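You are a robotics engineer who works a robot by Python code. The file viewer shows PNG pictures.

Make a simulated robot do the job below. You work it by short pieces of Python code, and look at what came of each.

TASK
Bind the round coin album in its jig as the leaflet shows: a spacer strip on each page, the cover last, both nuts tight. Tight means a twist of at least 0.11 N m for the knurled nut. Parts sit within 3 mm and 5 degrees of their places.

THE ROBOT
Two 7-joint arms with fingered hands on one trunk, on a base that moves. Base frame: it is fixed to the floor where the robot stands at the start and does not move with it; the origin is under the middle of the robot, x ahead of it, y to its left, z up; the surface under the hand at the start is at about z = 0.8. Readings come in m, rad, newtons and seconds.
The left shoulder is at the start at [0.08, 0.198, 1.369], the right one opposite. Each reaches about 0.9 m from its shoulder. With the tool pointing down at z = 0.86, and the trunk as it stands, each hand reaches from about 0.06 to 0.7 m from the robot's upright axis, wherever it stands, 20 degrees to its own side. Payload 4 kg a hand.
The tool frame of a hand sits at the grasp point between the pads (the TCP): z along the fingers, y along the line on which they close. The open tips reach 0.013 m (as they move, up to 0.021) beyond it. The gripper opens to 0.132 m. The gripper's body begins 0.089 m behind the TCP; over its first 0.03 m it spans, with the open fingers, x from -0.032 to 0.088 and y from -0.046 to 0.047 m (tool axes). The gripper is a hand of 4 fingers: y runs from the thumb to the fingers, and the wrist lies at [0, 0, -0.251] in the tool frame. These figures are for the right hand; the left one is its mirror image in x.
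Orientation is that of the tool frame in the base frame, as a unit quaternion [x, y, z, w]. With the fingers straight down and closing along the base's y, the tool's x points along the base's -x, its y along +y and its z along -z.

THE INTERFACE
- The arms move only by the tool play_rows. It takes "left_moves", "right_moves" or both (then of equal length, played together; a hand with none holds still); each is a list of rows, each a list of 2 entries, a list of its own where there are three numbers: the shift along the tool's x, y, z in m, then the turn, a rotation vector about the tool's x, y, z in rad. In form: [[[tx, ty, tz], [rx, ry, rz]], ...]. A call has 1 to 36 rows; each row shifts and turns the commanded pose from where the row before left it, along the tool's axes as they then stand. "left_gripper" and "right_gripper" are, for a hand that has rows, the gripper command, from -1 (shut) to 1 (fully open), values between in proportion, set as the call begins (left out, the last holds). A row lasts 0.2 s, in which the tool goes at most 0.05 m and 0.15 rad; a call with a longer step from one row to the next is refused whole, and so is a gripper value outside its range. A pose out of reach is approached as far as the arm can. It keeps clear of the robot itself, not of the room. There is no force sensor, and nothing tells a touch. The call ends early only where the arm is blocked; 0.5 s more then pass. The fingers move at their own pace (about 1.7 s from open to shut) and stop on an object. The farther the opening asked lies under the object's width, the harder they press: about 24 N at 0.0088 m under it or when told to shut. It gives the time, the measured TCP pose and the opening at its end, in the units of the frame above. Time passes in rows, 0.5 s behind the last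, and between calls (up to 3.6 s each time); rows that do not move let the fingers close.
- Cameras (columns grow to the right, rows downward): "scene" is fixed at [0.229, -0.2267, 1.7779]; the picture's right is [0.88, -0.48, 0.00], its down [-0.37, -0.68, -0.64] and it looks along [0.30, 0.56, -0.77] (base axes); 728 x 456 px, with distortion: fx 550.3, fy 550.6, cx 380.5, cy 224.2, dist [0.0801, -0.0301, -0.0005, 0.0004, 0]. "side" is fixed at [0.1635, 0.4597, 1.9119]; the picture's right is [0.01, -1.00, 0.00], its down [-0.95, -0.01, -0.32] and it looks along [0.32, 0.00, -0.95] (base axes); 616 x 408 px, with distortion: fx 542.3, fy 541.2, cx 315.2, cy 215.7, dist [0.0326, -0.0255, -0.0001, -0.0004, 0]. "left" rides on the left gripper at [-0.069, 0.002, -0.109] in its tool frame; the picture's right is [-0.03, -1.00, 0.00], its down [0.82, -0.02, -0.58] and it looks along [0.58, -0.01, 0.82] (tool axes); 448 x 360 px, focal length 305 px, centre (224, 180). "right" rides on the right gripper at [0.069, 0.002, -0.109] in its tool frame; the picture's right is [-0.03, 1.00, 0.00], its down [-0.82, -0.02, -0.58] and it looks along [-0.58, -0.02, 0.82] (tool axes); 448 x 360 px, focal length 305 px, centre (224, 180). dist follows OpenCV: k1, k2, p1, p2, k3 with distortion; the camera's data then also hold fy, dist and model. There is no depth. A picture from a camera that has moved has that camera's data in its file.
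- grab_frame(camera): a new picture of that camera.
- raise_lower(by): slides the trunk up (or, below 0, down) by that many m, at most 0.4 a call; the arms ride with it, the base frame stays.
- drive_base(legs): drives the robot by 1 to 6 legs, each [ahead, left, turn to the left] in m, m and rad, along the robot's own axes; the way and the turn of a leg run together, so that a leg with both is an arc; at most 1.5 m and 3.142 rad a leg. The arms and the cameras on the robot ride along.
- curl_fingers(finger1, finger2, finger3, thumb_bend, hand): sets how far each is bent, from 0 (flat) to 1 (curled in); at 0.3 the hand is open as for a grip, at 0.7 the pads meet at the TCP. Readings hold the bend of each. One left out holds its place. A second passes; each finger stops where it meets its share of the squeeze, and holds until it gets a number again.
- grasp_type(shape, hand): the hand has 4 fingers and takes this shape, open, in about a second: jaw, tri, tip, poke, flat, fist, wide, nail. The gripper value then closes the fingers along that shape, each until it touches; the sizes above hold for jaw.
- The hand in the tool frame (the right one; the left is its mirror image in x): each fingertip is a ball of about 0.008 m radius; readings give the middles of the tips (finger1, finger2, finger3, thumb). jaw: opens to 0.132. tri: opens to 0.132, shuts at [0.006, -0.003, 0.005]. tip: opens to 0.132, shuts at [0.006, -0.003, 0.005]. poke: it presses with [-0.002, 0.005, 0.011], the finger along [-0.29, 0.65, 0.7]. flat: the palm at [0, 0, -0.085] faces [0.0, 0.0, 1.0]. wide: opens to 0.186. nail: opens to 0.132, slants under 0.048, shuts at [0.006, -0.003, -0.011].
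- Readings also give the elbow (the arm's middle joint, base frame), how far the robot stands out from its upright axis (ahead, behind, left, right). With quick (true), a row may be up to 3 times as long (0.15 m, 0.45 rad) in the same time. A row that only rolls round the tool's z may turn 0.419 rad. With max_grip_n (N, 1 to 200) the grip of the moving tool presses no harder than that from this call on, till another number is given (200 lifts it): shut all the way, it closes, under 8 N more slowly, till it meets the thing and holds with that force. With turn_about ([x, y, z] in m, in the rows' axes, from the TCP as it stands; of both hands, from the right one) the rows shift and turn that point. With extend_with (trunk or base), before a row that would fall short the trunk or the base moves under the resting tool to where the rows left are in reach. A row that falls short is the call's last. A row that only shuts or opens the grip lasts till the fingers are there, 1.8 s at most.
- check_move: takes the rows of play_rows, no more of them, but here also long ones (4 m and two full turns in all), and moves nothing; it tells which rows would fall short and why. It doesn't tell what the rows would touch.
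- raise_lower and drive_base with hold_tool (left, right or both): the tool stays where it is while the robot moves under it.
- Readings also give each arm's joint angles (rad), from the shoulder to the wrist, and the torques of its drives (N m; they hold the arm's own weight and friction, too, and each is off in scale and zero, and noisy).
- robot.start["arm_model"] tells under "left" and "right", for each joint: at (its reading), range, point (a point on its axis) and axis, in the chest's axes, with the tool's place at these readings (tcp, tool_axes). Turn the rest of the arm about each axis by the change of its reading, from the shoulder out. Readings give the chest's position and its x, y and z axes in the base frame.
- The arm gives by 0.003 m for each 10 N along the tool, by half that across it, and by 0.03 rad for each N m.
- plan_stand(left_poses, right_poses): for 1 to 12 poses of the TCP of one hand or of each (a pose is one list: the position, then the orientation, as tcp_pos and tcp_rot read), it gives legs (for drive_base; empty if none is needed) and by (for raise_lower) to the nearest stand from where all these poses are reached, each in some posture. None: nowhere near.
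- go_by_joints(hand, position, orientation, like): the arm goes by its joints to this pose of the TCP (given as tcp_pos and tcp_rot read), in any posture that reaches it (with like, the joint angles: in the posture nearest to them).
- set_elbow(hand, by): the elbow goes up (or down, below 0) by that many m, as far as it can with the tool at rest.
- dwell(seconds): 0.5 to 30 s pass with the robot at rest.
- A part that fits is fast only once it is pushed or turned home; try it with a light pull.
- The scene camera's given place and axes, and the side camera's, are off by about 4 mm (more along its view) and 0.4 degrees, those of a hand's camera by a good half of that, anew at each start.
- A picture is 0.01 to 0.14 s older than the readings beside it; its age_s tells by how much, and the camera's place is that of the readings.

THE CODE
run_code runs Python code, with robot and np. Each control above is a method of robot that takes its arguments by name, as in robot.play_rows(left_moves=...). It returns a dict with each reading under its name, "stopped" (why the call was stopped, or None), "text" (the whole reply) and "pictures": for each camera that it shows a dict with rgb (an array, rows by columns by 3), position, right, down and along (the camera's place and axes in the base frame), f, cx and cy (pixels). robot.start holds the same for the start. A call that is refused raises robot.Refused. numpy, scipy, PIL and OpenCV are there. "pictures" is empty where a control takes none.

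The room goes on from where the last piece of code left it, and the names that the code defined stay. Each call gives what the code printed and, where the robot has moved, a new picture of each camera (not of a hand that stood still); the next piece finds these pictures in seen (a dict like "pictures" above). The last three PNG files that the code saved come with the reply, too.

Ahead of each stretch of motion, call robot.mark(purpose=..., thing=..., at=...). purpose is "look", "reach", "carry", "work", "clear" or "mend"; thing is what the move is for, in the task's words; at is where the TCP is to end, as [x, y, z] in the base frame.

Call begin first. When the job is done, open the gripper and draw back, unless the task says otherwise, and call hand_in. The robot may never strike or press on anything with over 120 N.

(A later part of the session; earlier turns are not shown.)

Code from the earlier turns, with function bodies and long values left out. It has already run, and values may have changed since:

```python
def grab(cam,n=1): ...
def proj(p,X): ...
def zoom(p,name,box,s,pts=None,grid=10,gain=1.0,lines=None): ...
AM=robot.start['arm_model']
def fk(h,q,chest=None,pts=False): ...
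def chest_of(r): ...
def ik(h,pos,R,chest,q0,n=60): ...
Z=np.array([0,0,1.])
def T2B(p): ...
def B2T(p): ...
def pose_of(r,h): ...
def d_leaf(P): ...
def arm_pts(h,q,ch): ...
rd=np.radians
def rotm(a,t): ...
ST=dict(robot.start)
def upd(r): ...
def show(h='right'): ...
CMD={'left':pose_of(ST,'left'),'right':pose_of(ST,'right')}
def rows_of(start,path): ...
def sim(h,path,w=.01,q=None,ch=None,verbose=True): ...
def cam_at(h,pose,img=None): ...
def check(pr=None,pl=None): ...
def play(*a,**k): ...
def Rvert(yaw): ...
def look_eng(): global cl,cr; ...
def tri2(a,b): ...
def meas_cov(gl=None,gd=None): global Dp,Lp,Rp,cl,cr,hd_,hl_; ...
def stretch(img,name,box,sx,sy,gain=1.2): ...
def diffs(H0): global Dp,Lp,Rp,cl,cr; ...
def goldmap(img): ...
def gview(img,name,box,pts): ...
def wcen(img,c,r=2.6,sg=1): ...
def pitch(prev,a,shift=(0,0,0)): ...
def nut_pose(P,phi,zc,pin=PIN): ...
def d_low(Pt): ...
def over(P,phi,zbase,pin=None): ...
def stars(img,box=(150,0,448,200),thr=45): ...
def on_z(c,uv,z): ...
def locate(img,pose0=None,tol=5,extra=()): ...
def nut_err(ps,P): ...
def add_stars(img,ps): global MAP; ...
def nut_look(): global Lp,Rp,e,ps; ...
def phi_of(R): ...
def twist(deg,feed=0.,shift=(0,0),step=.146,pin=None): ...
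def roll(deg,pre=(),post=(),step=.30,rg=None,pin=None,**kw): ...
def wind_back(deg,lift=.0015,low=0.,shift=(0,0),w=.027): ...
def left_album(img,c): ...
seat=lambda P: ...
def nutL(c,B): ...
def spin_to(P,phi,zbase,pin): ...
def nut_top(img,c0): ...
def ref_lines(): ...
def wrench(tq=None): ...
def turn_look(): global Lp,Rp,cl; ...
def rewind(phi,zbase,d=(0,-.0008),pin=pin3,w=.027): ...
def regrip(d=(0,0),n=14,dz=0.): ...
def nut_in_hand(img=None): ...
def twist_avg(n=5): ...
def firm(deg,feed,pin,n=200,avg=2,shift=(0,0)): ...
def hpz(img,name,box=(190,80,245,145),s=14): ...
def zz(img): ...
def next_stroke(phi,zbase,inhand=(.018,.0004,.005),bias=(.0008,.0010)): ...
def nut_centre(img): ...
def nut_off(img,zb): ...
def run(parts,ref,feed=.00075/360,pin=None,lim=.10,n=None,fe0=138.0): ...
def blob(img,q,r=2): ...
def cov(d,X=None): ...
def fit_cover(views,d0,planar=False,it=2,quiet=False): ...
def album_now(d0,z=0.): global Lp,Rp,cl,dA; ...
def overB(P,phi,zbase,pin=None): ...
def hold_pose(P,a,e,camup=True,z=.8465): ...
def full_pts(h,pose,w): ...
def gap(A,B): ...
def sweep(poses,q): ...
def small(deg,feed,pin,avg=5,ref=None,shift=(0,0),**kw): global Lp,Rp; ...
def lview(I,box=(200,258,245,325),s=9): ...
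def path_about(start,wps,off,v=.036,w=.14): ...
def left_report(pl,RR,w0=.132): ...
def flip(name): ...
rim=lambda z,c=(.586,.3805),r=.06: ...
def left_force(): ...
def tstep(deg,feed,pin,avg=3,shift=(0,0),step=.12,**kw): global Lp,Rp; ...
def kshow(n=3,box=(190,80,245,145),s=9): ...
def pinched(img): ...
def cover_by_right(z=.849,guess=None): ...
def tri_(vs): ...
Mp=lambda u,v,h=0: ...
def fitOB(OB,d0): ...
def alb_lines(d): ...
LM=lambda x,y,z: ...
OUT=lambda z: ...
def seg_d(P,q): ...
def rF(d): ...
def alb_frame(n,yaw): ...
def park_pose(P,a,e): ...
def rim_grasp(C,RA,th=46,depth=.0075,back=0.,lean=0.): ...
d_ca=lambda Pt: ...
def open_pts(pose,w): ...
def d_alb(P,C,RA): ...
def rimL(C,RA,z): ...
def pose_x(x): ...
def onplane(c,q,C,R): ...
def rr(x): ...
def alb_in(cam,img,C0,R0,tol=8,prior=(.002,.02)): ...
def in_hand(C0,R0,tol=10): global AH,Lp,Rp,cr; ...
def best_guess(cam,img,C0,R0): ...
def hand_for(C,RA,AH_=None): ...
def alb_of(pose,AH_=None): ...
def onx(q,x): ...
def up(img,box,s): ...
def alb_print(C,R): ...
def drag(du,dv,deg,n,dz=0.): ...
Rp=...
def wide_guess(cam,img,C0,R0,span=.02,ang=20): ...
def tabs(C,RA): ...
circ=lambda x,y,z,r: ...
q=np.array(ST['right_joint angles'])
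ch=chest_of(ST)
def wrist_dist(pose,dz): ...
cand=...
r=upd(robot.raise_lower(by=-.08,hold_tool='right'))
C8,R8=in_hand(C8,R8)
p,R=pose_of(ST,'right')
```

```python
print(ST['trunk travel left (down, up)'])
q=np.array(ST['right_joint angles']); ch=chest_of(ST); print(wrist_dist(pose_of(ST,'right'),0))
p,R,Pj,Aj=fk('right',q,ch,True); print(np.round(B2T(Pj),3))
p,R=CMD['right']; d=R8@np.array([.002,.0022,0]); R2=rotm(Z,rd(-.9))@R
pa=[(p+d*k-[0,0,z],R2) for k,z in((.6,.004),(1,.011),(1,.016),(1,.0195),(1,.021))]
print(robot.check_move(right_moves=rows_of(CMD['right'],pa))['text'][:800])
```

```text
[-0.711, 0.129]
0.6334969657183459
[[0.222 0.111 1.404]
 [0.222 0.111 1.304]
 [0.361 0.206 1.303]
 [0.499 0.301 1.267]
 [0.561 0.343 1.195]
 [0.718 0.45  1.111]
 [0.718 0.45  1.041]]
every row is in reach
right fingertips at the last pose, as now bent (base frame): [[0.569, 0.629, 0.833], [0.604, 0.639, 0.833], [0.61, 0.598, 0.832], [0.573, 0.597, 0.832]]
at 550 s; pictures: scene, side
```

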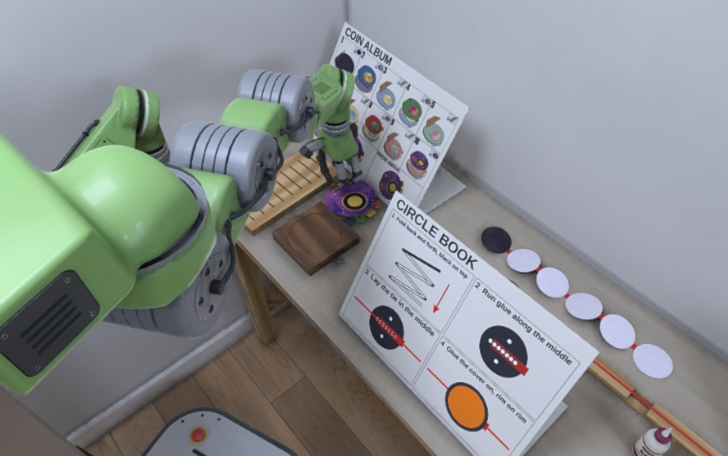

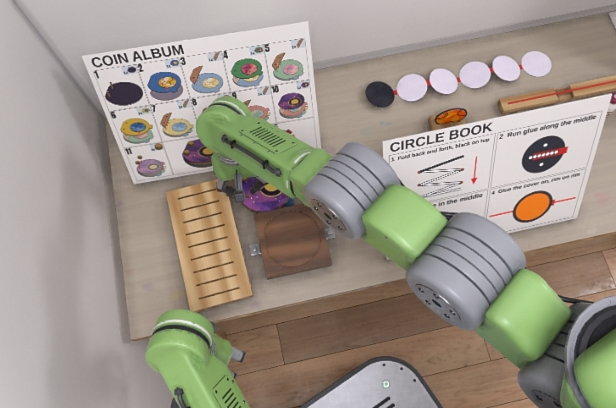

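```python
robot.mark(purpose='mend',thing='coin album',at=pa[-1][0].tolist())
play(right=pa)
print(ST['right_bend'],ST['right_fingertips'],np.round(np.array(ST['right_joint torques']),2),ST['chest position'])
C8,R8=in_hand(C8,R8); alb_print(C8,R8)
def tips_local(C,RA): p,R=pose_of(ST,'right'); l=((np.array(ST['right_fingertips'])@R.T+p-C)@RA)*1e3; print(np.round(l,1).tolist()); return l
tips_local(C8,R8)
```

```text
right n 5 err mm [-0.  -0.7 -1.5] mrad [ 0.  2. -0.] w 0.0175 q [-0.258, 1.417, -0.346, 0.147, 0.417, -1.449, -0.454] t 551.4
[0.65, 0.62, 0.62, 0.66] [[0.0173, 0.0156, 0.005], [-0.0185, 0.0201, 0.0048], [-0.0178, -0.0222, 0.0059], [0.0199, -0.0158, 0.0065]] [ 0.2  28.28 12.62  8.13 -0.13 -0.1   0.02] [0.0143, 0.2843, 1.3039]
13 stars, rms px 0.20 moved mm [ 0.1 -0.6 -1. ] deg [0.1 0.1 0.2]
tips: radius, angle, depth [[59.0, 108.6, 8.8], [62.7, 74.3, 9.2], [24.3, 48.0, 8.2], [32.5, 131.2, 7.4]]
centre in tool [ -1.5 -40.2  14.1] normal [-0.004 -0.004 -1.   ] x [-1.     0.001  0.004]
album centre [0.7185 0.4136 0.8234] yaw -5.6 normal [ 0.008 -0.003  1.   ]
[[-18.8, 55.9, 8.8], [17.0, 60.3, 9.2], [16.3, 18.0, 8.2], [-21.4, 24.5, 7.4]]
at 551 s; pictures: scene, right, side
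```

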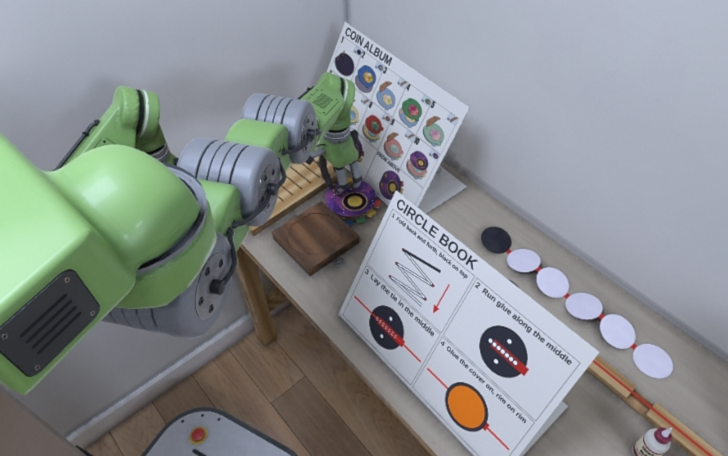

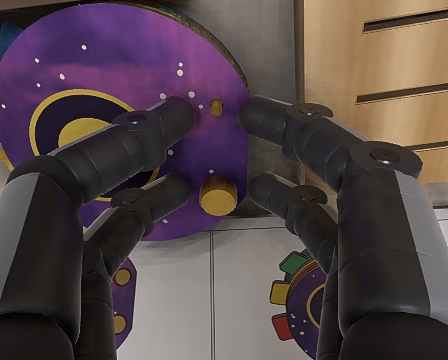

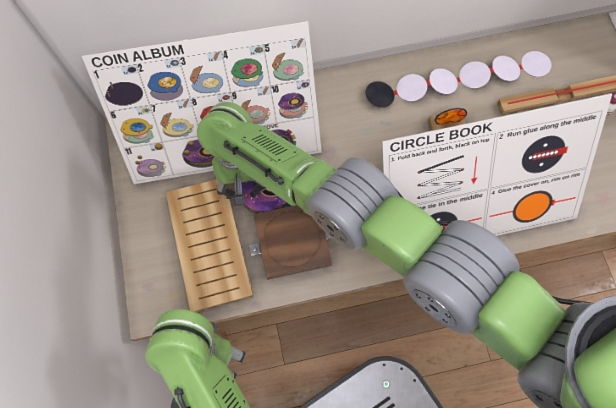

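```python
robot.mark(purpose='mend',thing='coin album',at=list(ST['right_tcp_pos']))
upd(robot.curl_fingers(finger1=.681,thumb_bend=.687,finger2=.647,finger3=.65,hand='right'))
print(ST['right_bend'],ST['right_fingertips'],np.round(np.array(ST['right_joint torques']),2))
C8,R8=in_hand(C8,R8); alb_print(C8,R8); tips_local(C8,R8)
zoom(Rp,'a.png',(130,60,320,230),6,grid=10,gain=1.3)
```

```text
[0.68, 0.64, 0.65, 0.68] [[0.018, 0.0116, 0.0044], [-0.0182, 0.0179, 0.0052], [-0.0184, -0.0158, 0.005], [0.0189, -0.0106, 0.0062]] [ 0.24 27.02 12.63  8.24 -0.12 -0.07  0.12]
10 stars, rms px 1.86 moved mm [-0.1 -0.2 -0.1] deg [-0.1 -0.1  0.2]
tips: radius, angle, depth [[55.5, 110.5, 9.5], [60.5, 73.9, 8.8], [29.7, 55.4, 9.1], [36.1, 124.4, 7.8]]
centre in tool [ -1.6 -40.3  14.1] normal [-0.003 -0.003 -1.   ] x [-1.     0.004  0.003]
album centre [0.7184 0.4134 0.8233] yaw -5.4 normal [ 0.007 -0.002  1.   ]
[[-19.4, 52.0, 9.5], [16.8, 58.2, 8.8], [16.9, 24.5, 9.1], [-20.4, 29.8, 7.8]]
at 552 s; pictures: scene, right, side, a.png
```

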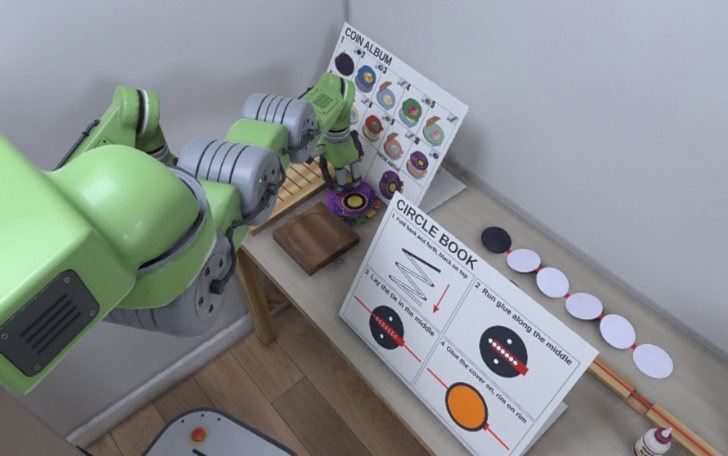

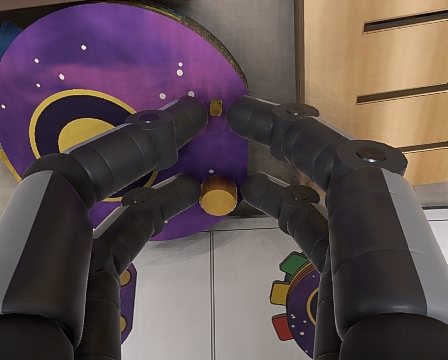

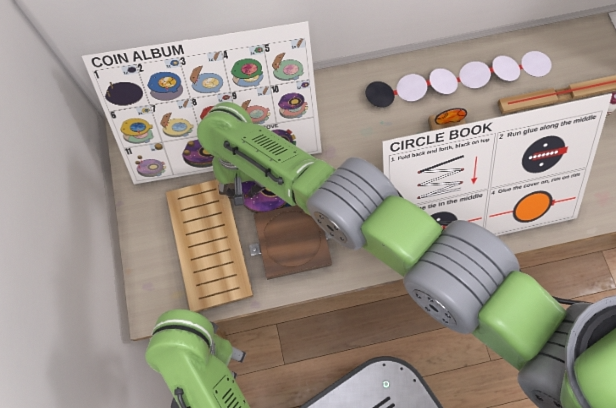

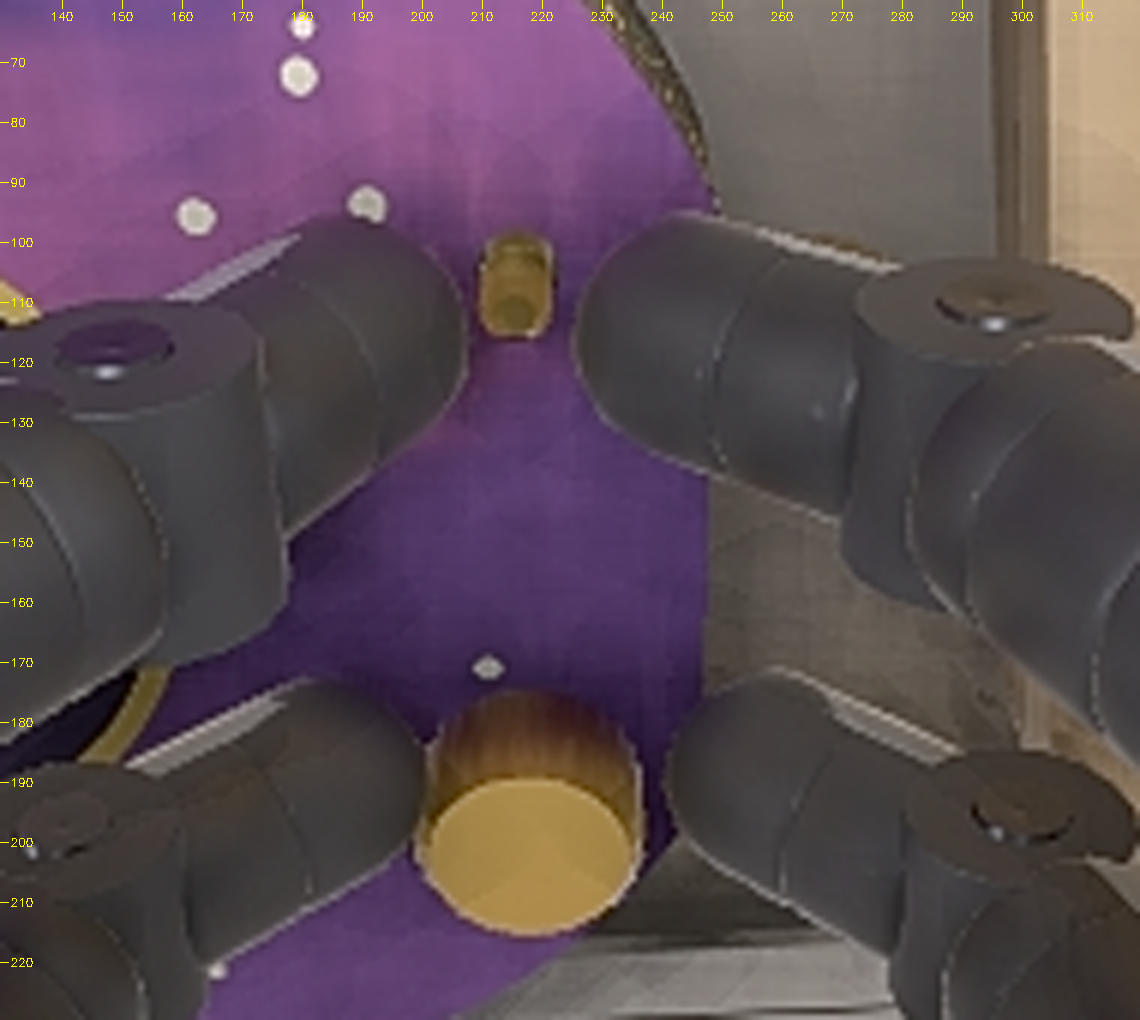

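```python
AHd=AH; Cprev,Rprev=C8,R8
pa=drag(-.001,-.014,9,5,.0005)
if check(pa):
    robot.mark(purpose='mend',thing='coin album',at=pa[-1][0].tolist())
    play(right=pa)
    print(ST['right_bend'],ST['right_fingertips'],np.round(np.array(ST['right_joint torques']),2))
    Rp=grab('right',4); cr=cam_at('right',pose_of(ST,'right')); g=wide_guess(cr,Rp,*alb_of(pose_of(ST,'right'),AHd),span=.012,ang=12)
    C8,R8=in_hand(*g,tol=5); alb_print(C8,R8); tips_local(C8,R8)
    zoom(Rp,'a.png',(130,60,320,230),6,grid=10,gain=1.3)
```

```text
right hand would fall short: row 5 (row 5: joint 3, 4 at its end (1 is at the shoulder); short by 0.004 m and 0.017 rad; another posture of the arm reaches the last pose; with extend_with the robot looks for a place from which the rows are in reach)
at 552 s; pictures: scene, side
```

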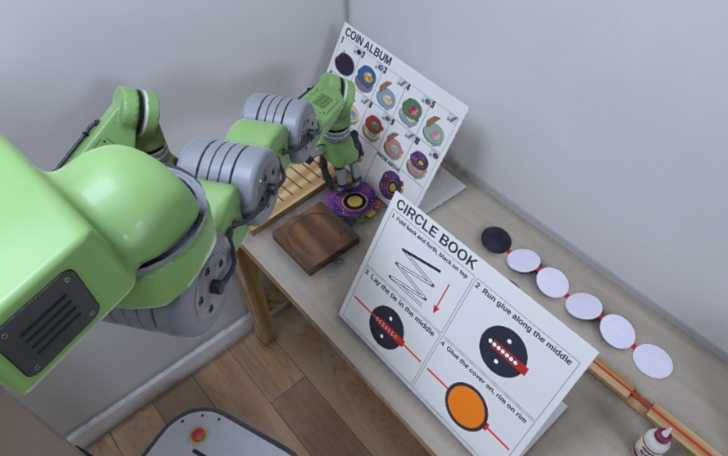

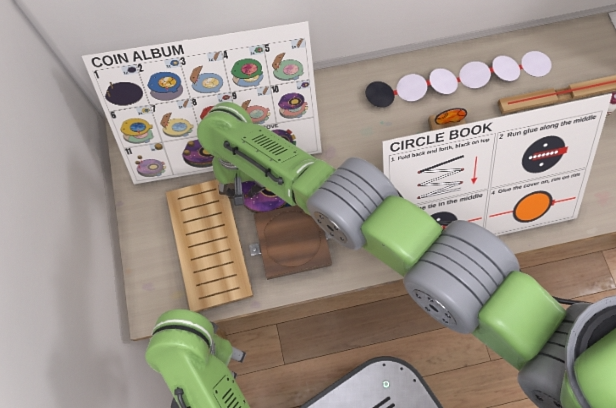

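```python
q=np.array(ST['right_joint angles']); ch=chest_of(ST); po=fk('right',q,ch); qq=q.copy(); prev=None
for i in range(70):
    p,Rt,Pj,Aj=fk('right',qq,ch,True); J=np.r_[np.cross(Aj,p-Pj).T,Aj.T]; n=np.linalg.svd(J)[2][-1]
    if prev is None: n=n*np.sign(n[2])
    else: n=n*np.sign(n@prev)
    prev=n
    if i%5==0:
        a,ra_=arm_pts('right',qq,ch); print(np.round(qq,2),'elbow z %.3f'%Pj[3][2],'leaf %.3f'%(d_leaf(a)-ra_).min())
    qq,e=ik('right',*po,ch,qq+.03*n)
print(ST['right_elbow'])
```

```text
[-0.26  1.42 -0.35  0.15  0.42 -1.45 -0.45] elbow z 1.230 leaf 0.140
[-0.26  1.37 -0.23  0.07  0.41 -1.43 -0.46] elbow z 1.233 leaf 0.141
[-0.26  1.33 -0.16  0.04  0.41 -1.44 -0.46] elbow z 1.231 leaf 0.141
[-0.26  1.26 -0.04  0.01  0.42 -1.46 -0.45] elbow z 1.228 leaf 0.139
[-0.26  1.12  0.12  0.05  0.45 -1.54 -0.42] elbow z 1.209 leaf 0.133
[-0.26  1.04  0.16  0.14  0.48 -1.61 -0.39] elbow z 1.193 leaf 0.128
[-0.26  1.01  0.13  0.26  0.51 -1.68 -0.36] elbow z 1.177 leaf 0.125
[-0.26  1.01  0.06  0.37  0.53 -1.74 -0.34] elbow z 1.165 leaf 0.122
[-0.26  1.03 -0.03  0.48  0.55 -1.78 -0.32] elbow z 1.156 leaf 0.120
[-0.26  1.07 -0.14  0.56  0.56 -1.8  -0.31] elbow z 1.151 leaf 0.119
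[-0.26  1.13 -0.27  0.62  0.56 -1.8  -0.31] elbow z 1.151 leaf 0.119
[-0.26  1.21 -0.39  0.65  0.55 -1.78 -0.32] elbow z 1.156 leaf 0.120
[-0.26  1.29 -0.5   0.65  0.53 -1.74 -0.34] elbow z 1.166 leaf 0.122
[-0.26  1.26 -0.45  0.65  0.54 -1.76 -0.33] elbow z 1.161 leaf 0.121
[0.4074, 0.4087, 1.2286]
at 552 s; pictures: none, as the robot has not moved
```

```python
def loop(dz,sgn,n=60,every=4):
    c=(ch[0]+[0,0,dz],ch[1]); qq,e=ik('right',*po,c,q,n=200); prev=None; print('dz',dz,'err %.4f'%e)
    for i in range(n):
        p,Rt,Pj,Aj=fk('right',qq,c,True); J=np.r_[np.cross(Aj,p-Pj).T,Aj.T]; nn=np.linalg.svd(J)[2][-1]
        nn=nn*sgn*np.sign(nn[3]) if prev is None else nn*np.sign(nn@prev); prev=nn
        if i%every==0: print('  ',np.round(qq[1:4],2),'elbow z %.3f'%Pj[3][2])
        qq,e=ik('right',*po,c,qq+.025*nn)
loop(0,1,40); loop(.012,1,40); loop(.02,1,40)
print(AM['right']['range'])
```

```text
dz 0 err 0.0000
   [ 1.42 -0.35  0.15] elbow z 1.230
   [ 1.44 -0.42  0.21] elbow z 1.226
   [ 1.46 -0.48  0.28] elbow z 1.221
   [ 1.45 -0.42  0.2 ] elbow z 1.227
   [ 1.46 -0.48  0.27] elbow z 1.221
   [ 1.46 -0.53  0.35] elbow z 1.214
   [ 1.45 -0.45  0.25] elbow z 1.222
   [ 1.46 -0.51  0.32] elbow z 1.216
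   [ 1.45 -0.55  0.4 ] elbow z 1.208
   [ 1.24 -0.43  0.65] elbow z 1.160
dz 0.012 err 0.0001
   [ 1.32 -0.3   0.24] elbow z 1.218
   [ 1.34 -0.37  0.3 ] elbow z 1.213
   [ 1.34 -0.41  0.38] elbow z 1.205
   [ 1.31 -0.42  0.46] elbow z 1.194
   [ 1.26 -0.38  0.5 ] elbow z 1.184
   [ 1.2  -0.31  0.51] elbow z 1.177
   [ 1.15 -0.22  0.49] elbow z 1.174
   [ 1.11 -0.15  0.44] elbow z 1.176
   [ 1.09 -0.07  0.38] elbow z 1.180
   [ 1.09 -0.02  0.3 ] elbow z 1.188
dz 0.02 err 0.0009
   [ 1.2  -0.21  0.33] elbow z 1.202
   [ 1.2  -0.21  0.33] elbow z 1.202
   [ 1.2  -0.21  0.33] elbow z 1.202
   [ 1.2  -0.21  0.33] elbow z 1.202
   [ 1.2  -0.21  0.33] elbow z 1.202
   [ 1.2  -0.21  0.33] elbow z 1.202
   [ 1.2  -0.21  0.33] elbow z 1.202
   [ 1.2  -0.21  0.33] elbow z 1.202
   [ 1.2  -0.21  0.33] elbow z 1.202
   [ 1.2  -0.21  0.33] elbow z 1.202
[[-1.8675, 1.8675], [-1.15192, 2.16421], [-0.45379, 1.65806], [0.03491, 2.56563], [-2.86234, 2.86234], [-2.86234, 2.86234], [-3.00197, 3.00197]]
at 552 s; pictures: none, as the robot has not moved
```

```python
robot.mark(purpose='mend',thing='coin album',at=list(ST['right_tcp_pos']))
r=upd(robot.raise_lower(by=.012,hold_tool='right')); show(); print(ST['chest position'],ST['right_elbow'])
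r=upd(robot.set_elbow(hand='right',by=-.06)); show(); print(ST['chest position'],ST['right_elbow'],r['text'].split('\n')[0])
for h in('left','right'): CMD[h]=pose_of(ST,h)
C8,R8=in_hand(C8,R8,tol=5); alb_print(C8,R8); tips_local(C8,R8)
AHd=AH; check(drag(-.002,-.036,29,12,0))
zoom(Rp,'a.png',(130,60,320,230),6,grid=10,gain=1.3)
```

```text
right t 553.2 tcp [0.7206 0.4535 0.8372] z [-0.006 -0.001 -1.   ] x [-0.995  0.098  0.006] w 0.0079 q [-0.26, 1.375, -0.332, 0.195, 0.426, -1.475, -0.443]
[0.0135, 0.2826, 1.3099] [0.406, 0.4095, 1.2231]
right t 554.3 tcp [0.7211 0.4539 0.8374] z [-0.004 -0.001 -1.   ] x [-0.995  0.098  0.004] w 0.0075 q [-0.26, 1.199, -0.318, 0.534, 0.518, -1.702, -0.351]
[0.0131, 0.2838, 1.3125] [0.3927, 0.3926, 1.1721] time: 554.3
10 stars, rms px 0.24 moved mm [0.6 0.1 0.2] deg [-0.3  0.  -0.3]
tips: radius, angle, depth [[55.7, 111.1, 9.5], [60.5, 74.5, 8.9], [28.8, 57.1, 8.0], [36.3, 125.1, 7.7]]
centre in tool [ -1.9 -40.4  13.9] normal [-0.003  0.002 -1.   ] x [-1.    -0.001  0.003]
album centre [0.719  0.4135 0.8236] yaw -5.7 normal [0.007 0.003 1.   ]
[[-20.0, 51.9, 9.5], [16.2, 58.3, 8.9], [15.6, 24.2, 8.0], [-20.9, 29.7, 7.7]]
every row is in reach
at 555 s; pictures: scene, left, side, a.png
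```

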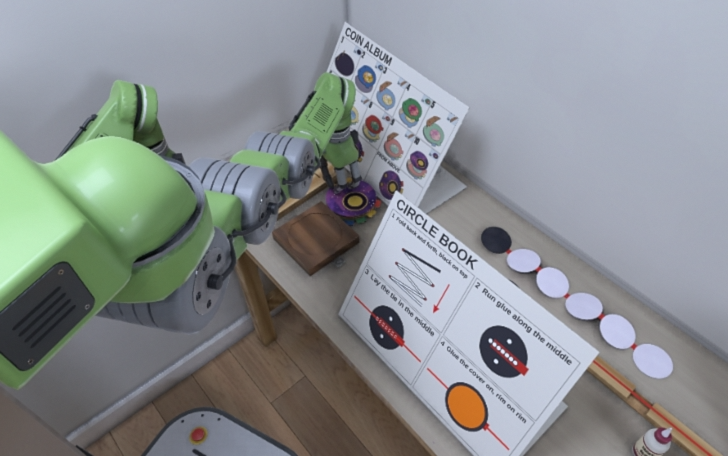

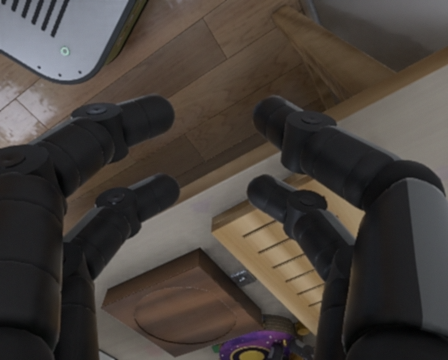

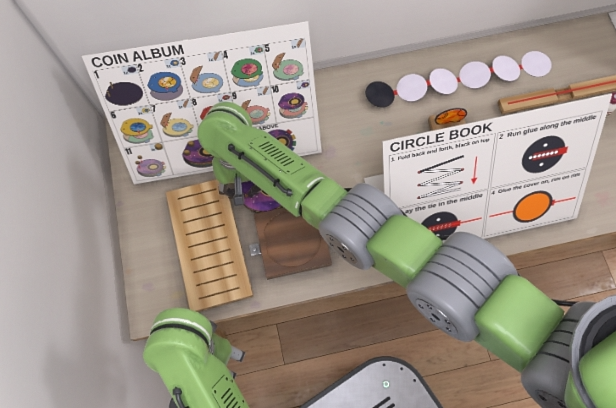

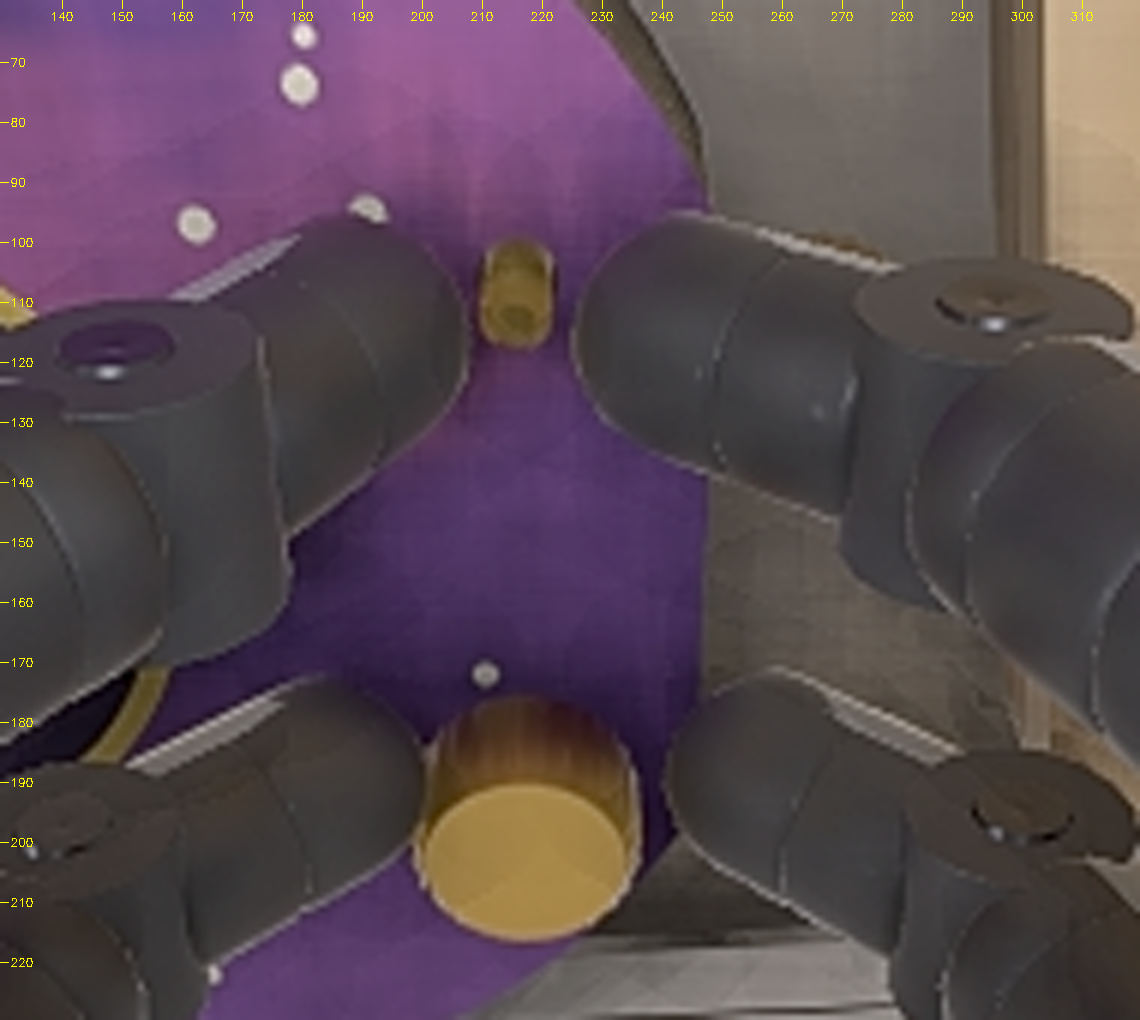

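```python
def drag_look(pa):
    global C8,R8,Rp,cr
    robot.mark(purpose='mend',thing='coin album',at=pa[-1][0].tolist())
    play(right=pa)
    print(ST['right_bend'],ST['right_fingertips'],np.round(np.array(ST['right_joint torques']),2))
    Rp=grab('right',4); cr=cam_at('right',pose_of(ST,'right')); g=wide_guess(cr,Rp,*alb_of(pose_of(ST,'right'),AHd),span=.012,ang=12)
    C8,R8=in_hand(*g,tol=5); alb_print(C8,R8); tips_local(C8,R8)
    zoom(Rp,'a.png',(130,60,320,230),5,grid=10,gain=1.3)
pa=drag(-.001,-.014,9,5,0.)
if check(pa): drag_look(pa)
```

```text
every row is in reach
right n 5 err mm [-1.   1.1 -0.2] mrad [ 2. -4. -0.] w 0.0074 q [-0.246, 1.087, -0.37, 0.834, 0.602, -1.883, -0.436] t 561.2
[0.68, 0.64, 0.65, 0.69] [[0.018, 0.0116, 0.0044], [-0.0182, 0.0179, 0.0052], [-0.0182, -0.0166, 0.0055], [0.0189, -0.0106, 0.0062]] [ 0.11 26.33 12.71  9.64 -0.12 -0.13 -0.09]
9 stars, rms px 0.22 moved mm [-0.5  0.1  0.2] deg [-0.2 -0.2  0.4]
tips: radius, angle, depth [[55.3, 111.8, 9.6], [60.4, 75.1, 8.8], [28.9, 55.8, 8.3], [35.9, 125.7, 7.6]]
centre in tool [ -1.5 -40.2  13.7] normal [-0.     0.006 -1.   ] x [-1.   -0.02  0.  ]
album centre [0.7166 0.4008 0.8235] yaw 2.2 normal [0.    0.006 1.   ]
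[[-20.5, 51.4, 9.6], [15.6, 58.4, 8.8], [16.3, 23.9, 8.3], [-20.9, 29.2, 7.6]]
at 563 s; pictures: scene, right, side, a.png
```

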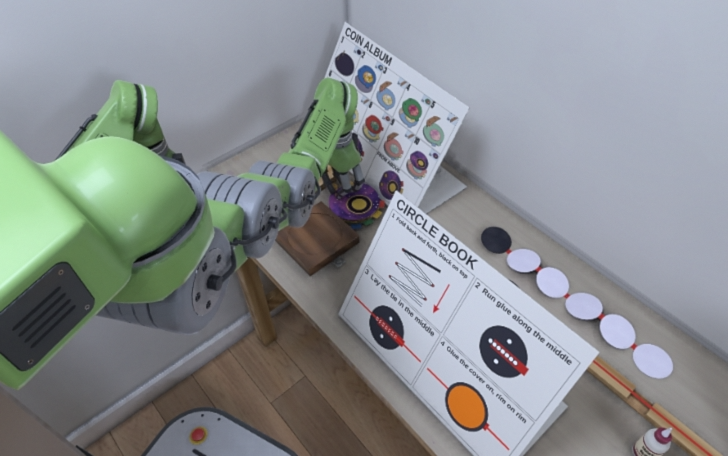

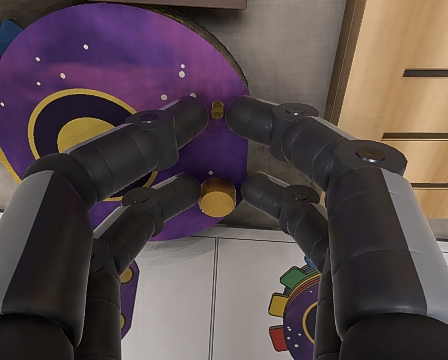

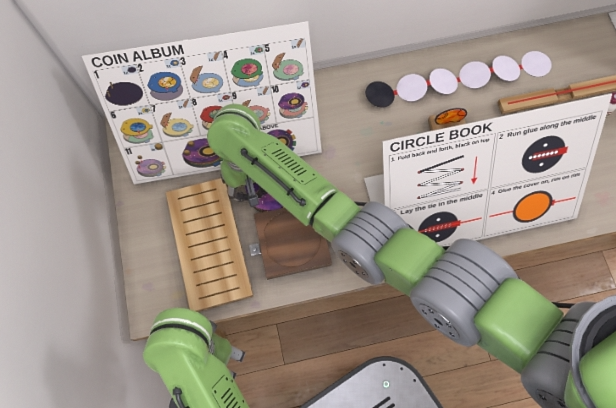

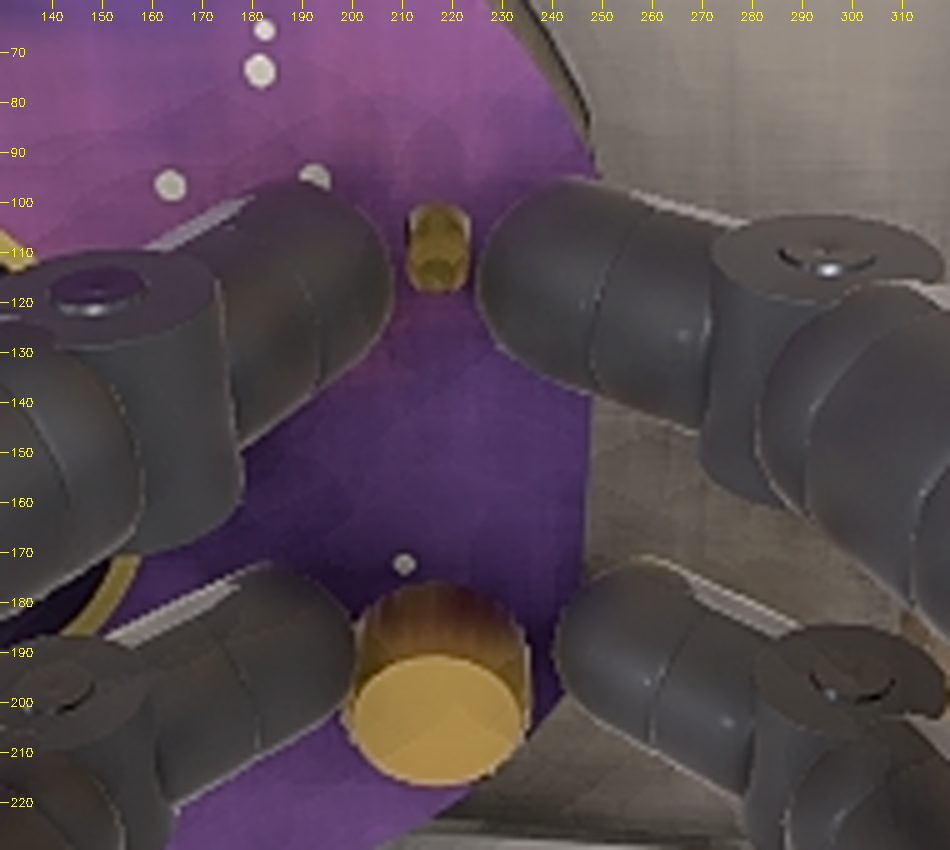

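```python
AHd=AH
pa=drag(.0005,-.0225,22,8,0.)
sim('right',pa); print(ST['right_elbow'])
if check(pa): drag_look(pa); print(ST['right_elbow']); sim('right',[CMD['right']])
```

```text
right rows 8 ik err 0.0001 leaflet clr 0.095 q end [-0.22  0.96 -0.37  1.08  0.69 -2.05 -0.76] qmin [-0.24  0.96 -0.37  0.83  0.6  -2.05 -0.76] qmax [-0.22  1.09 -0.37  1.08  0.69 -1.88 -0.49]
[0.3814, 0.3695, 1.1327]
every row is in reach
right n 8 err mm [-0.1  0.4  1.1] mrad [ 1. -3. -0.] w 0.0074 q [-0.222, 0.935, -0.358, 1.105, 0.702, -2.075, -0.745] t 568.7
[0.68, 0.64, 0.65, 0.69] [[0.018, 0.0116, 0.0044], [-0.0182, 0.0179, 0.0052], [-0.0185, -0.0166, 0.0061], [0.0189, -0.0106, 0.0062]] [ 0.17 24.66 12.05  9.23  0.09 -0.08  0.09]
4 stars, rms px 1.34 moved mm [-1.1  0.5  2. ] deg [-0.5 -0.   0.2]
tips: radius, angle, depth [[49.8, 131.6, 7.7], [50.6, 88.7, 7.2], [18.8, 63.9, 5.9], [33.3, 152.6, 5.6]]
centre in tool [ -7.  -31.6  11.7] normal [-0.005  0.014 -1.   ] x [-0.98  -0.198  0.002]
album centre [0.7193 0.3878 0.8269] yaw 13.9 normal [-0.001  0.017  1.   ]
[[-33.1, 37.2, 7.7], [1.1, 50.6, 7.2], [8.3, 16.9, 5.9], [-29.6, 15.3, 5.6]]
[0.3649, 0.3477, 1.092]
right rows 1 ik err 0.0001 leaflet clr 0.095 q end [-0.22  0.95 -0.36  1.07  0.69 -2.06 -0.76] qmin [-0.22  0.95 -0.36  1.07  0.69 -2.06 -0.76] qmax [-0.22  0.95 -0.36  1.07  0.69 -2.06 -0.76]
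at 569 s; pictures: scene, right, side, a.png
```

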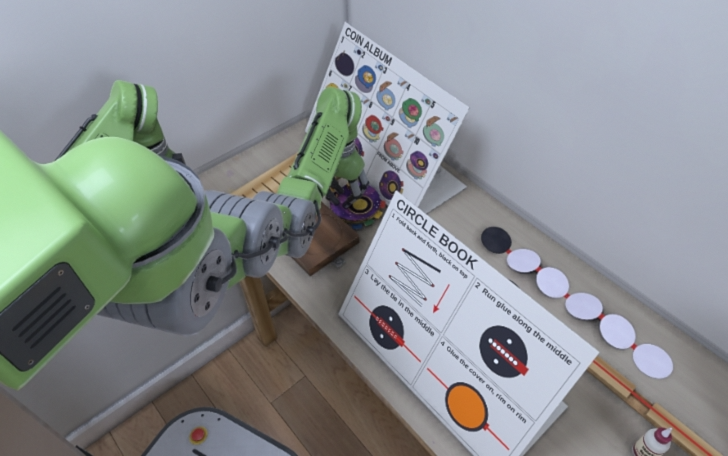

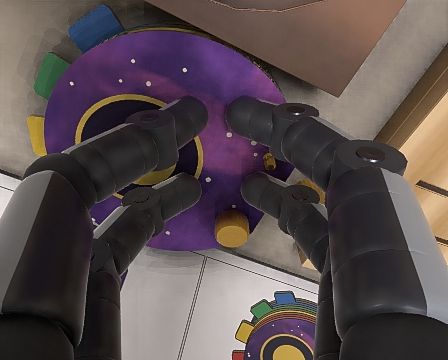

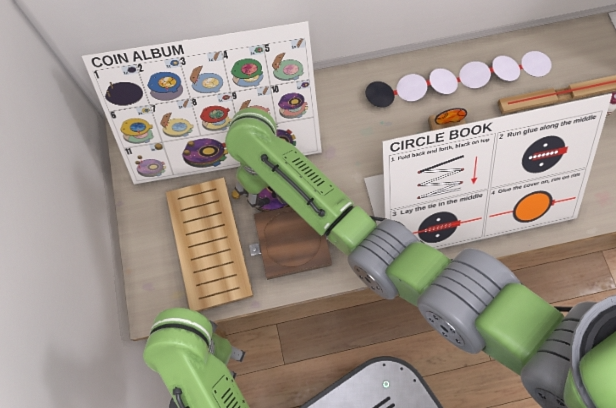

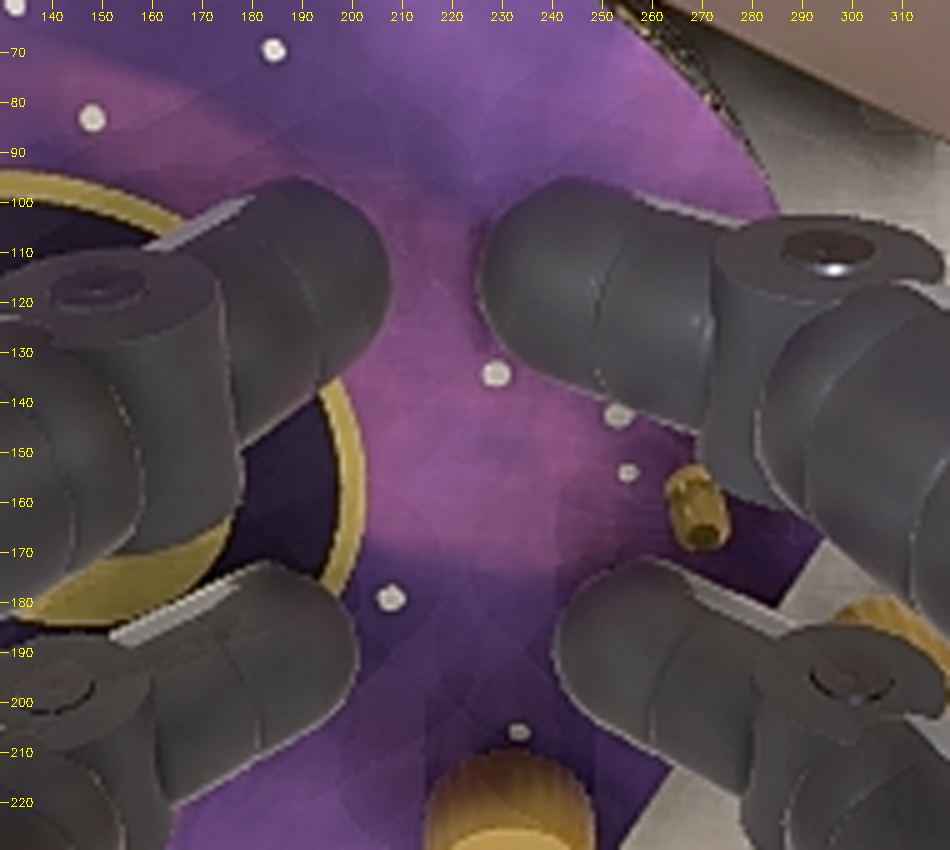

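```python
g=wide_guess(cr,Rp,T2B([.718,.397,.824]),alb_frame(Z,3),span=.014,ang=15)
C8,R8=in_hand(*g,tol=5); alb_print(C8,R8); tips_local(C8,R8)
jig=T2B([0,0,0])+np.array([T2B([.6556,v,z]) for v,z in((.31,.847),(.452,.847),(.452,.8),(.31,.8))])
foot=np.array([T2B([.773,.272,.803]),T2B([.786,.496,.803])])
zoom(Rp,'a.png',(0,0,448,360),3,grid=0,gain=1.3,lines=[proj(cr,rimL(C8,R8,0)),proj(cr,rimL(C8,R8,-.0245)),proj(cr,jig),proj(cr,np.linspace(*foot,20))])
Dp=grab('side',4); zoom(Dp,'b.png',(170,130,340,280),6,grid=10,gain=1.3)
```

```text
11 stars, rms px 0.10 moved mm [ 0.2 -0.5 -0.2] deg [-0.   0.2 -1. ]
tips: radius, angle, depth [[44.1, 154.4, 10.2], [40.2, 103.0, 9.4], [9.1, 57.3, 8.6], [31.9, -177.0, 8.4]]
centre in tool [-11.  -21.6  14.7] normal [-0.002 -0.003 -1.   ] x [-0.918 -0.396  0.003]
album centre [0.7187 0.3985 0.8238] yaw 2.0 normal [ 0.003 -0.     1.   ]
[[-39.8, 19.1, 10.2], [-9.1, 39.2, 9.4], [4.9, 7.6, 8.6], [-31.8, -1.7, 8.4]]
at 569 s; pictures: a.png, b.png
```

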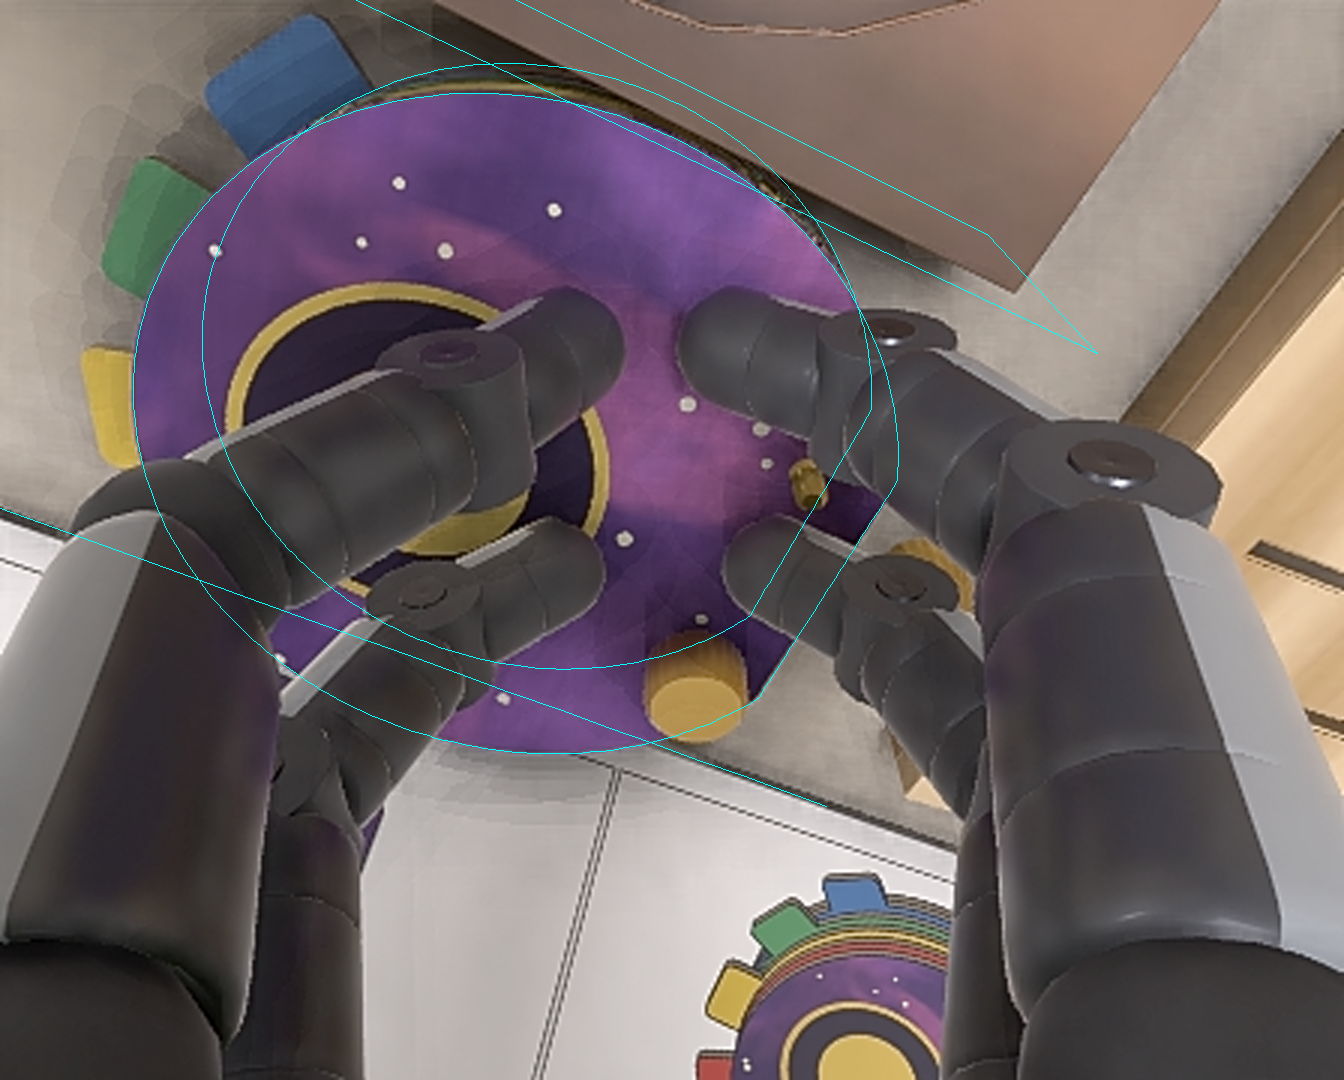

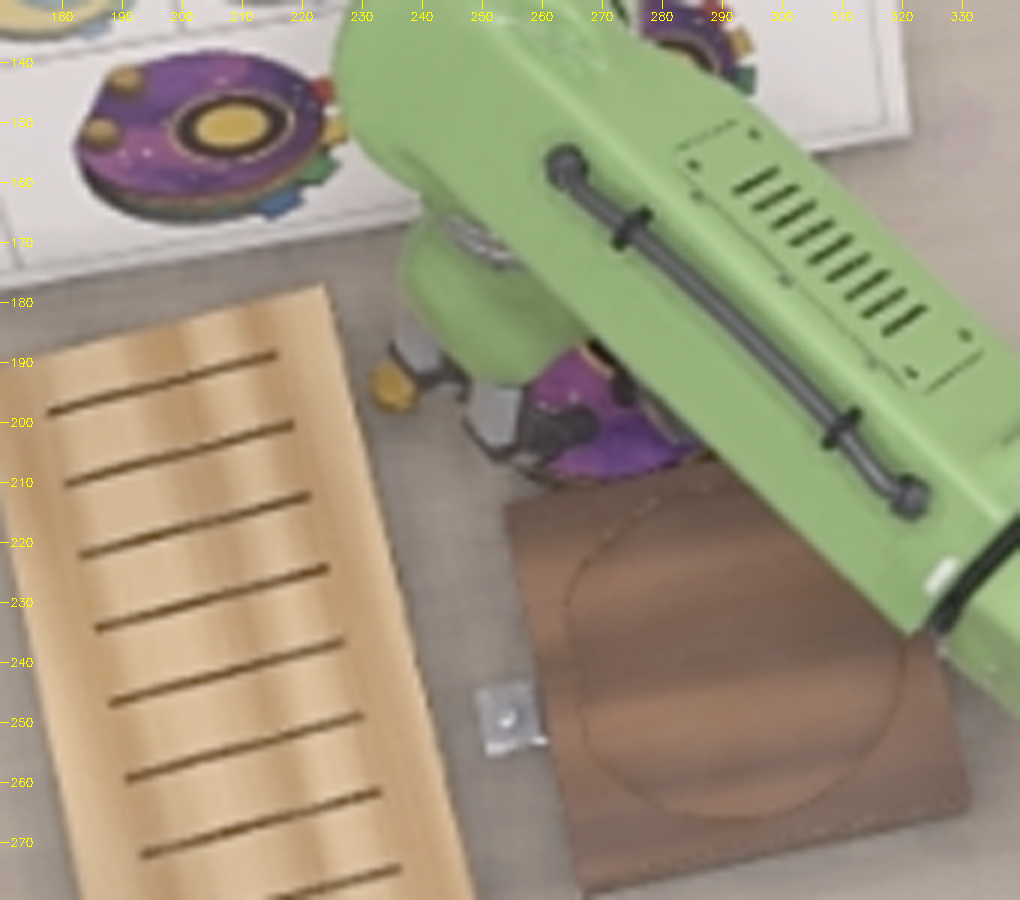

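```python
Rp=grab('right',8); cr=cam_at('right',pose_of(ST,'right'))
zoom(Rp,'a.png',(120,0,420,120),5,grid=10,gain=1.6)
zoom(Rp,'b.png',(0,150,100,220),10,grid=10,gain=1.2)
zoom(Rp,'c.png',(200,220,340,310),10,grid=10,gain=1.2)
for q_ in((339,96.5),(146,0.5),(406,0.)):
    print(q_,[np.round(B2T(on_z(cr,q_,z))[:2],4) for z in(.822,.824,.826)])
```

```text
(339, 96.5) [array([0.6575, 0.4513]), array([0.6572, 0.4503]), array([0.6568, 0.4493])]
(146, 0.5) [array([0.6567, 0.3666]), array([0.6564, 0.3669]), array([0.6561, 0.3673])]
(406, 0.0) [array([0.6185, 0.4517]), array([0.6187, 0.4507]), array([0.619 , 0.4497])]
at 569 s; pictures: a.png, b.png, c.png
```

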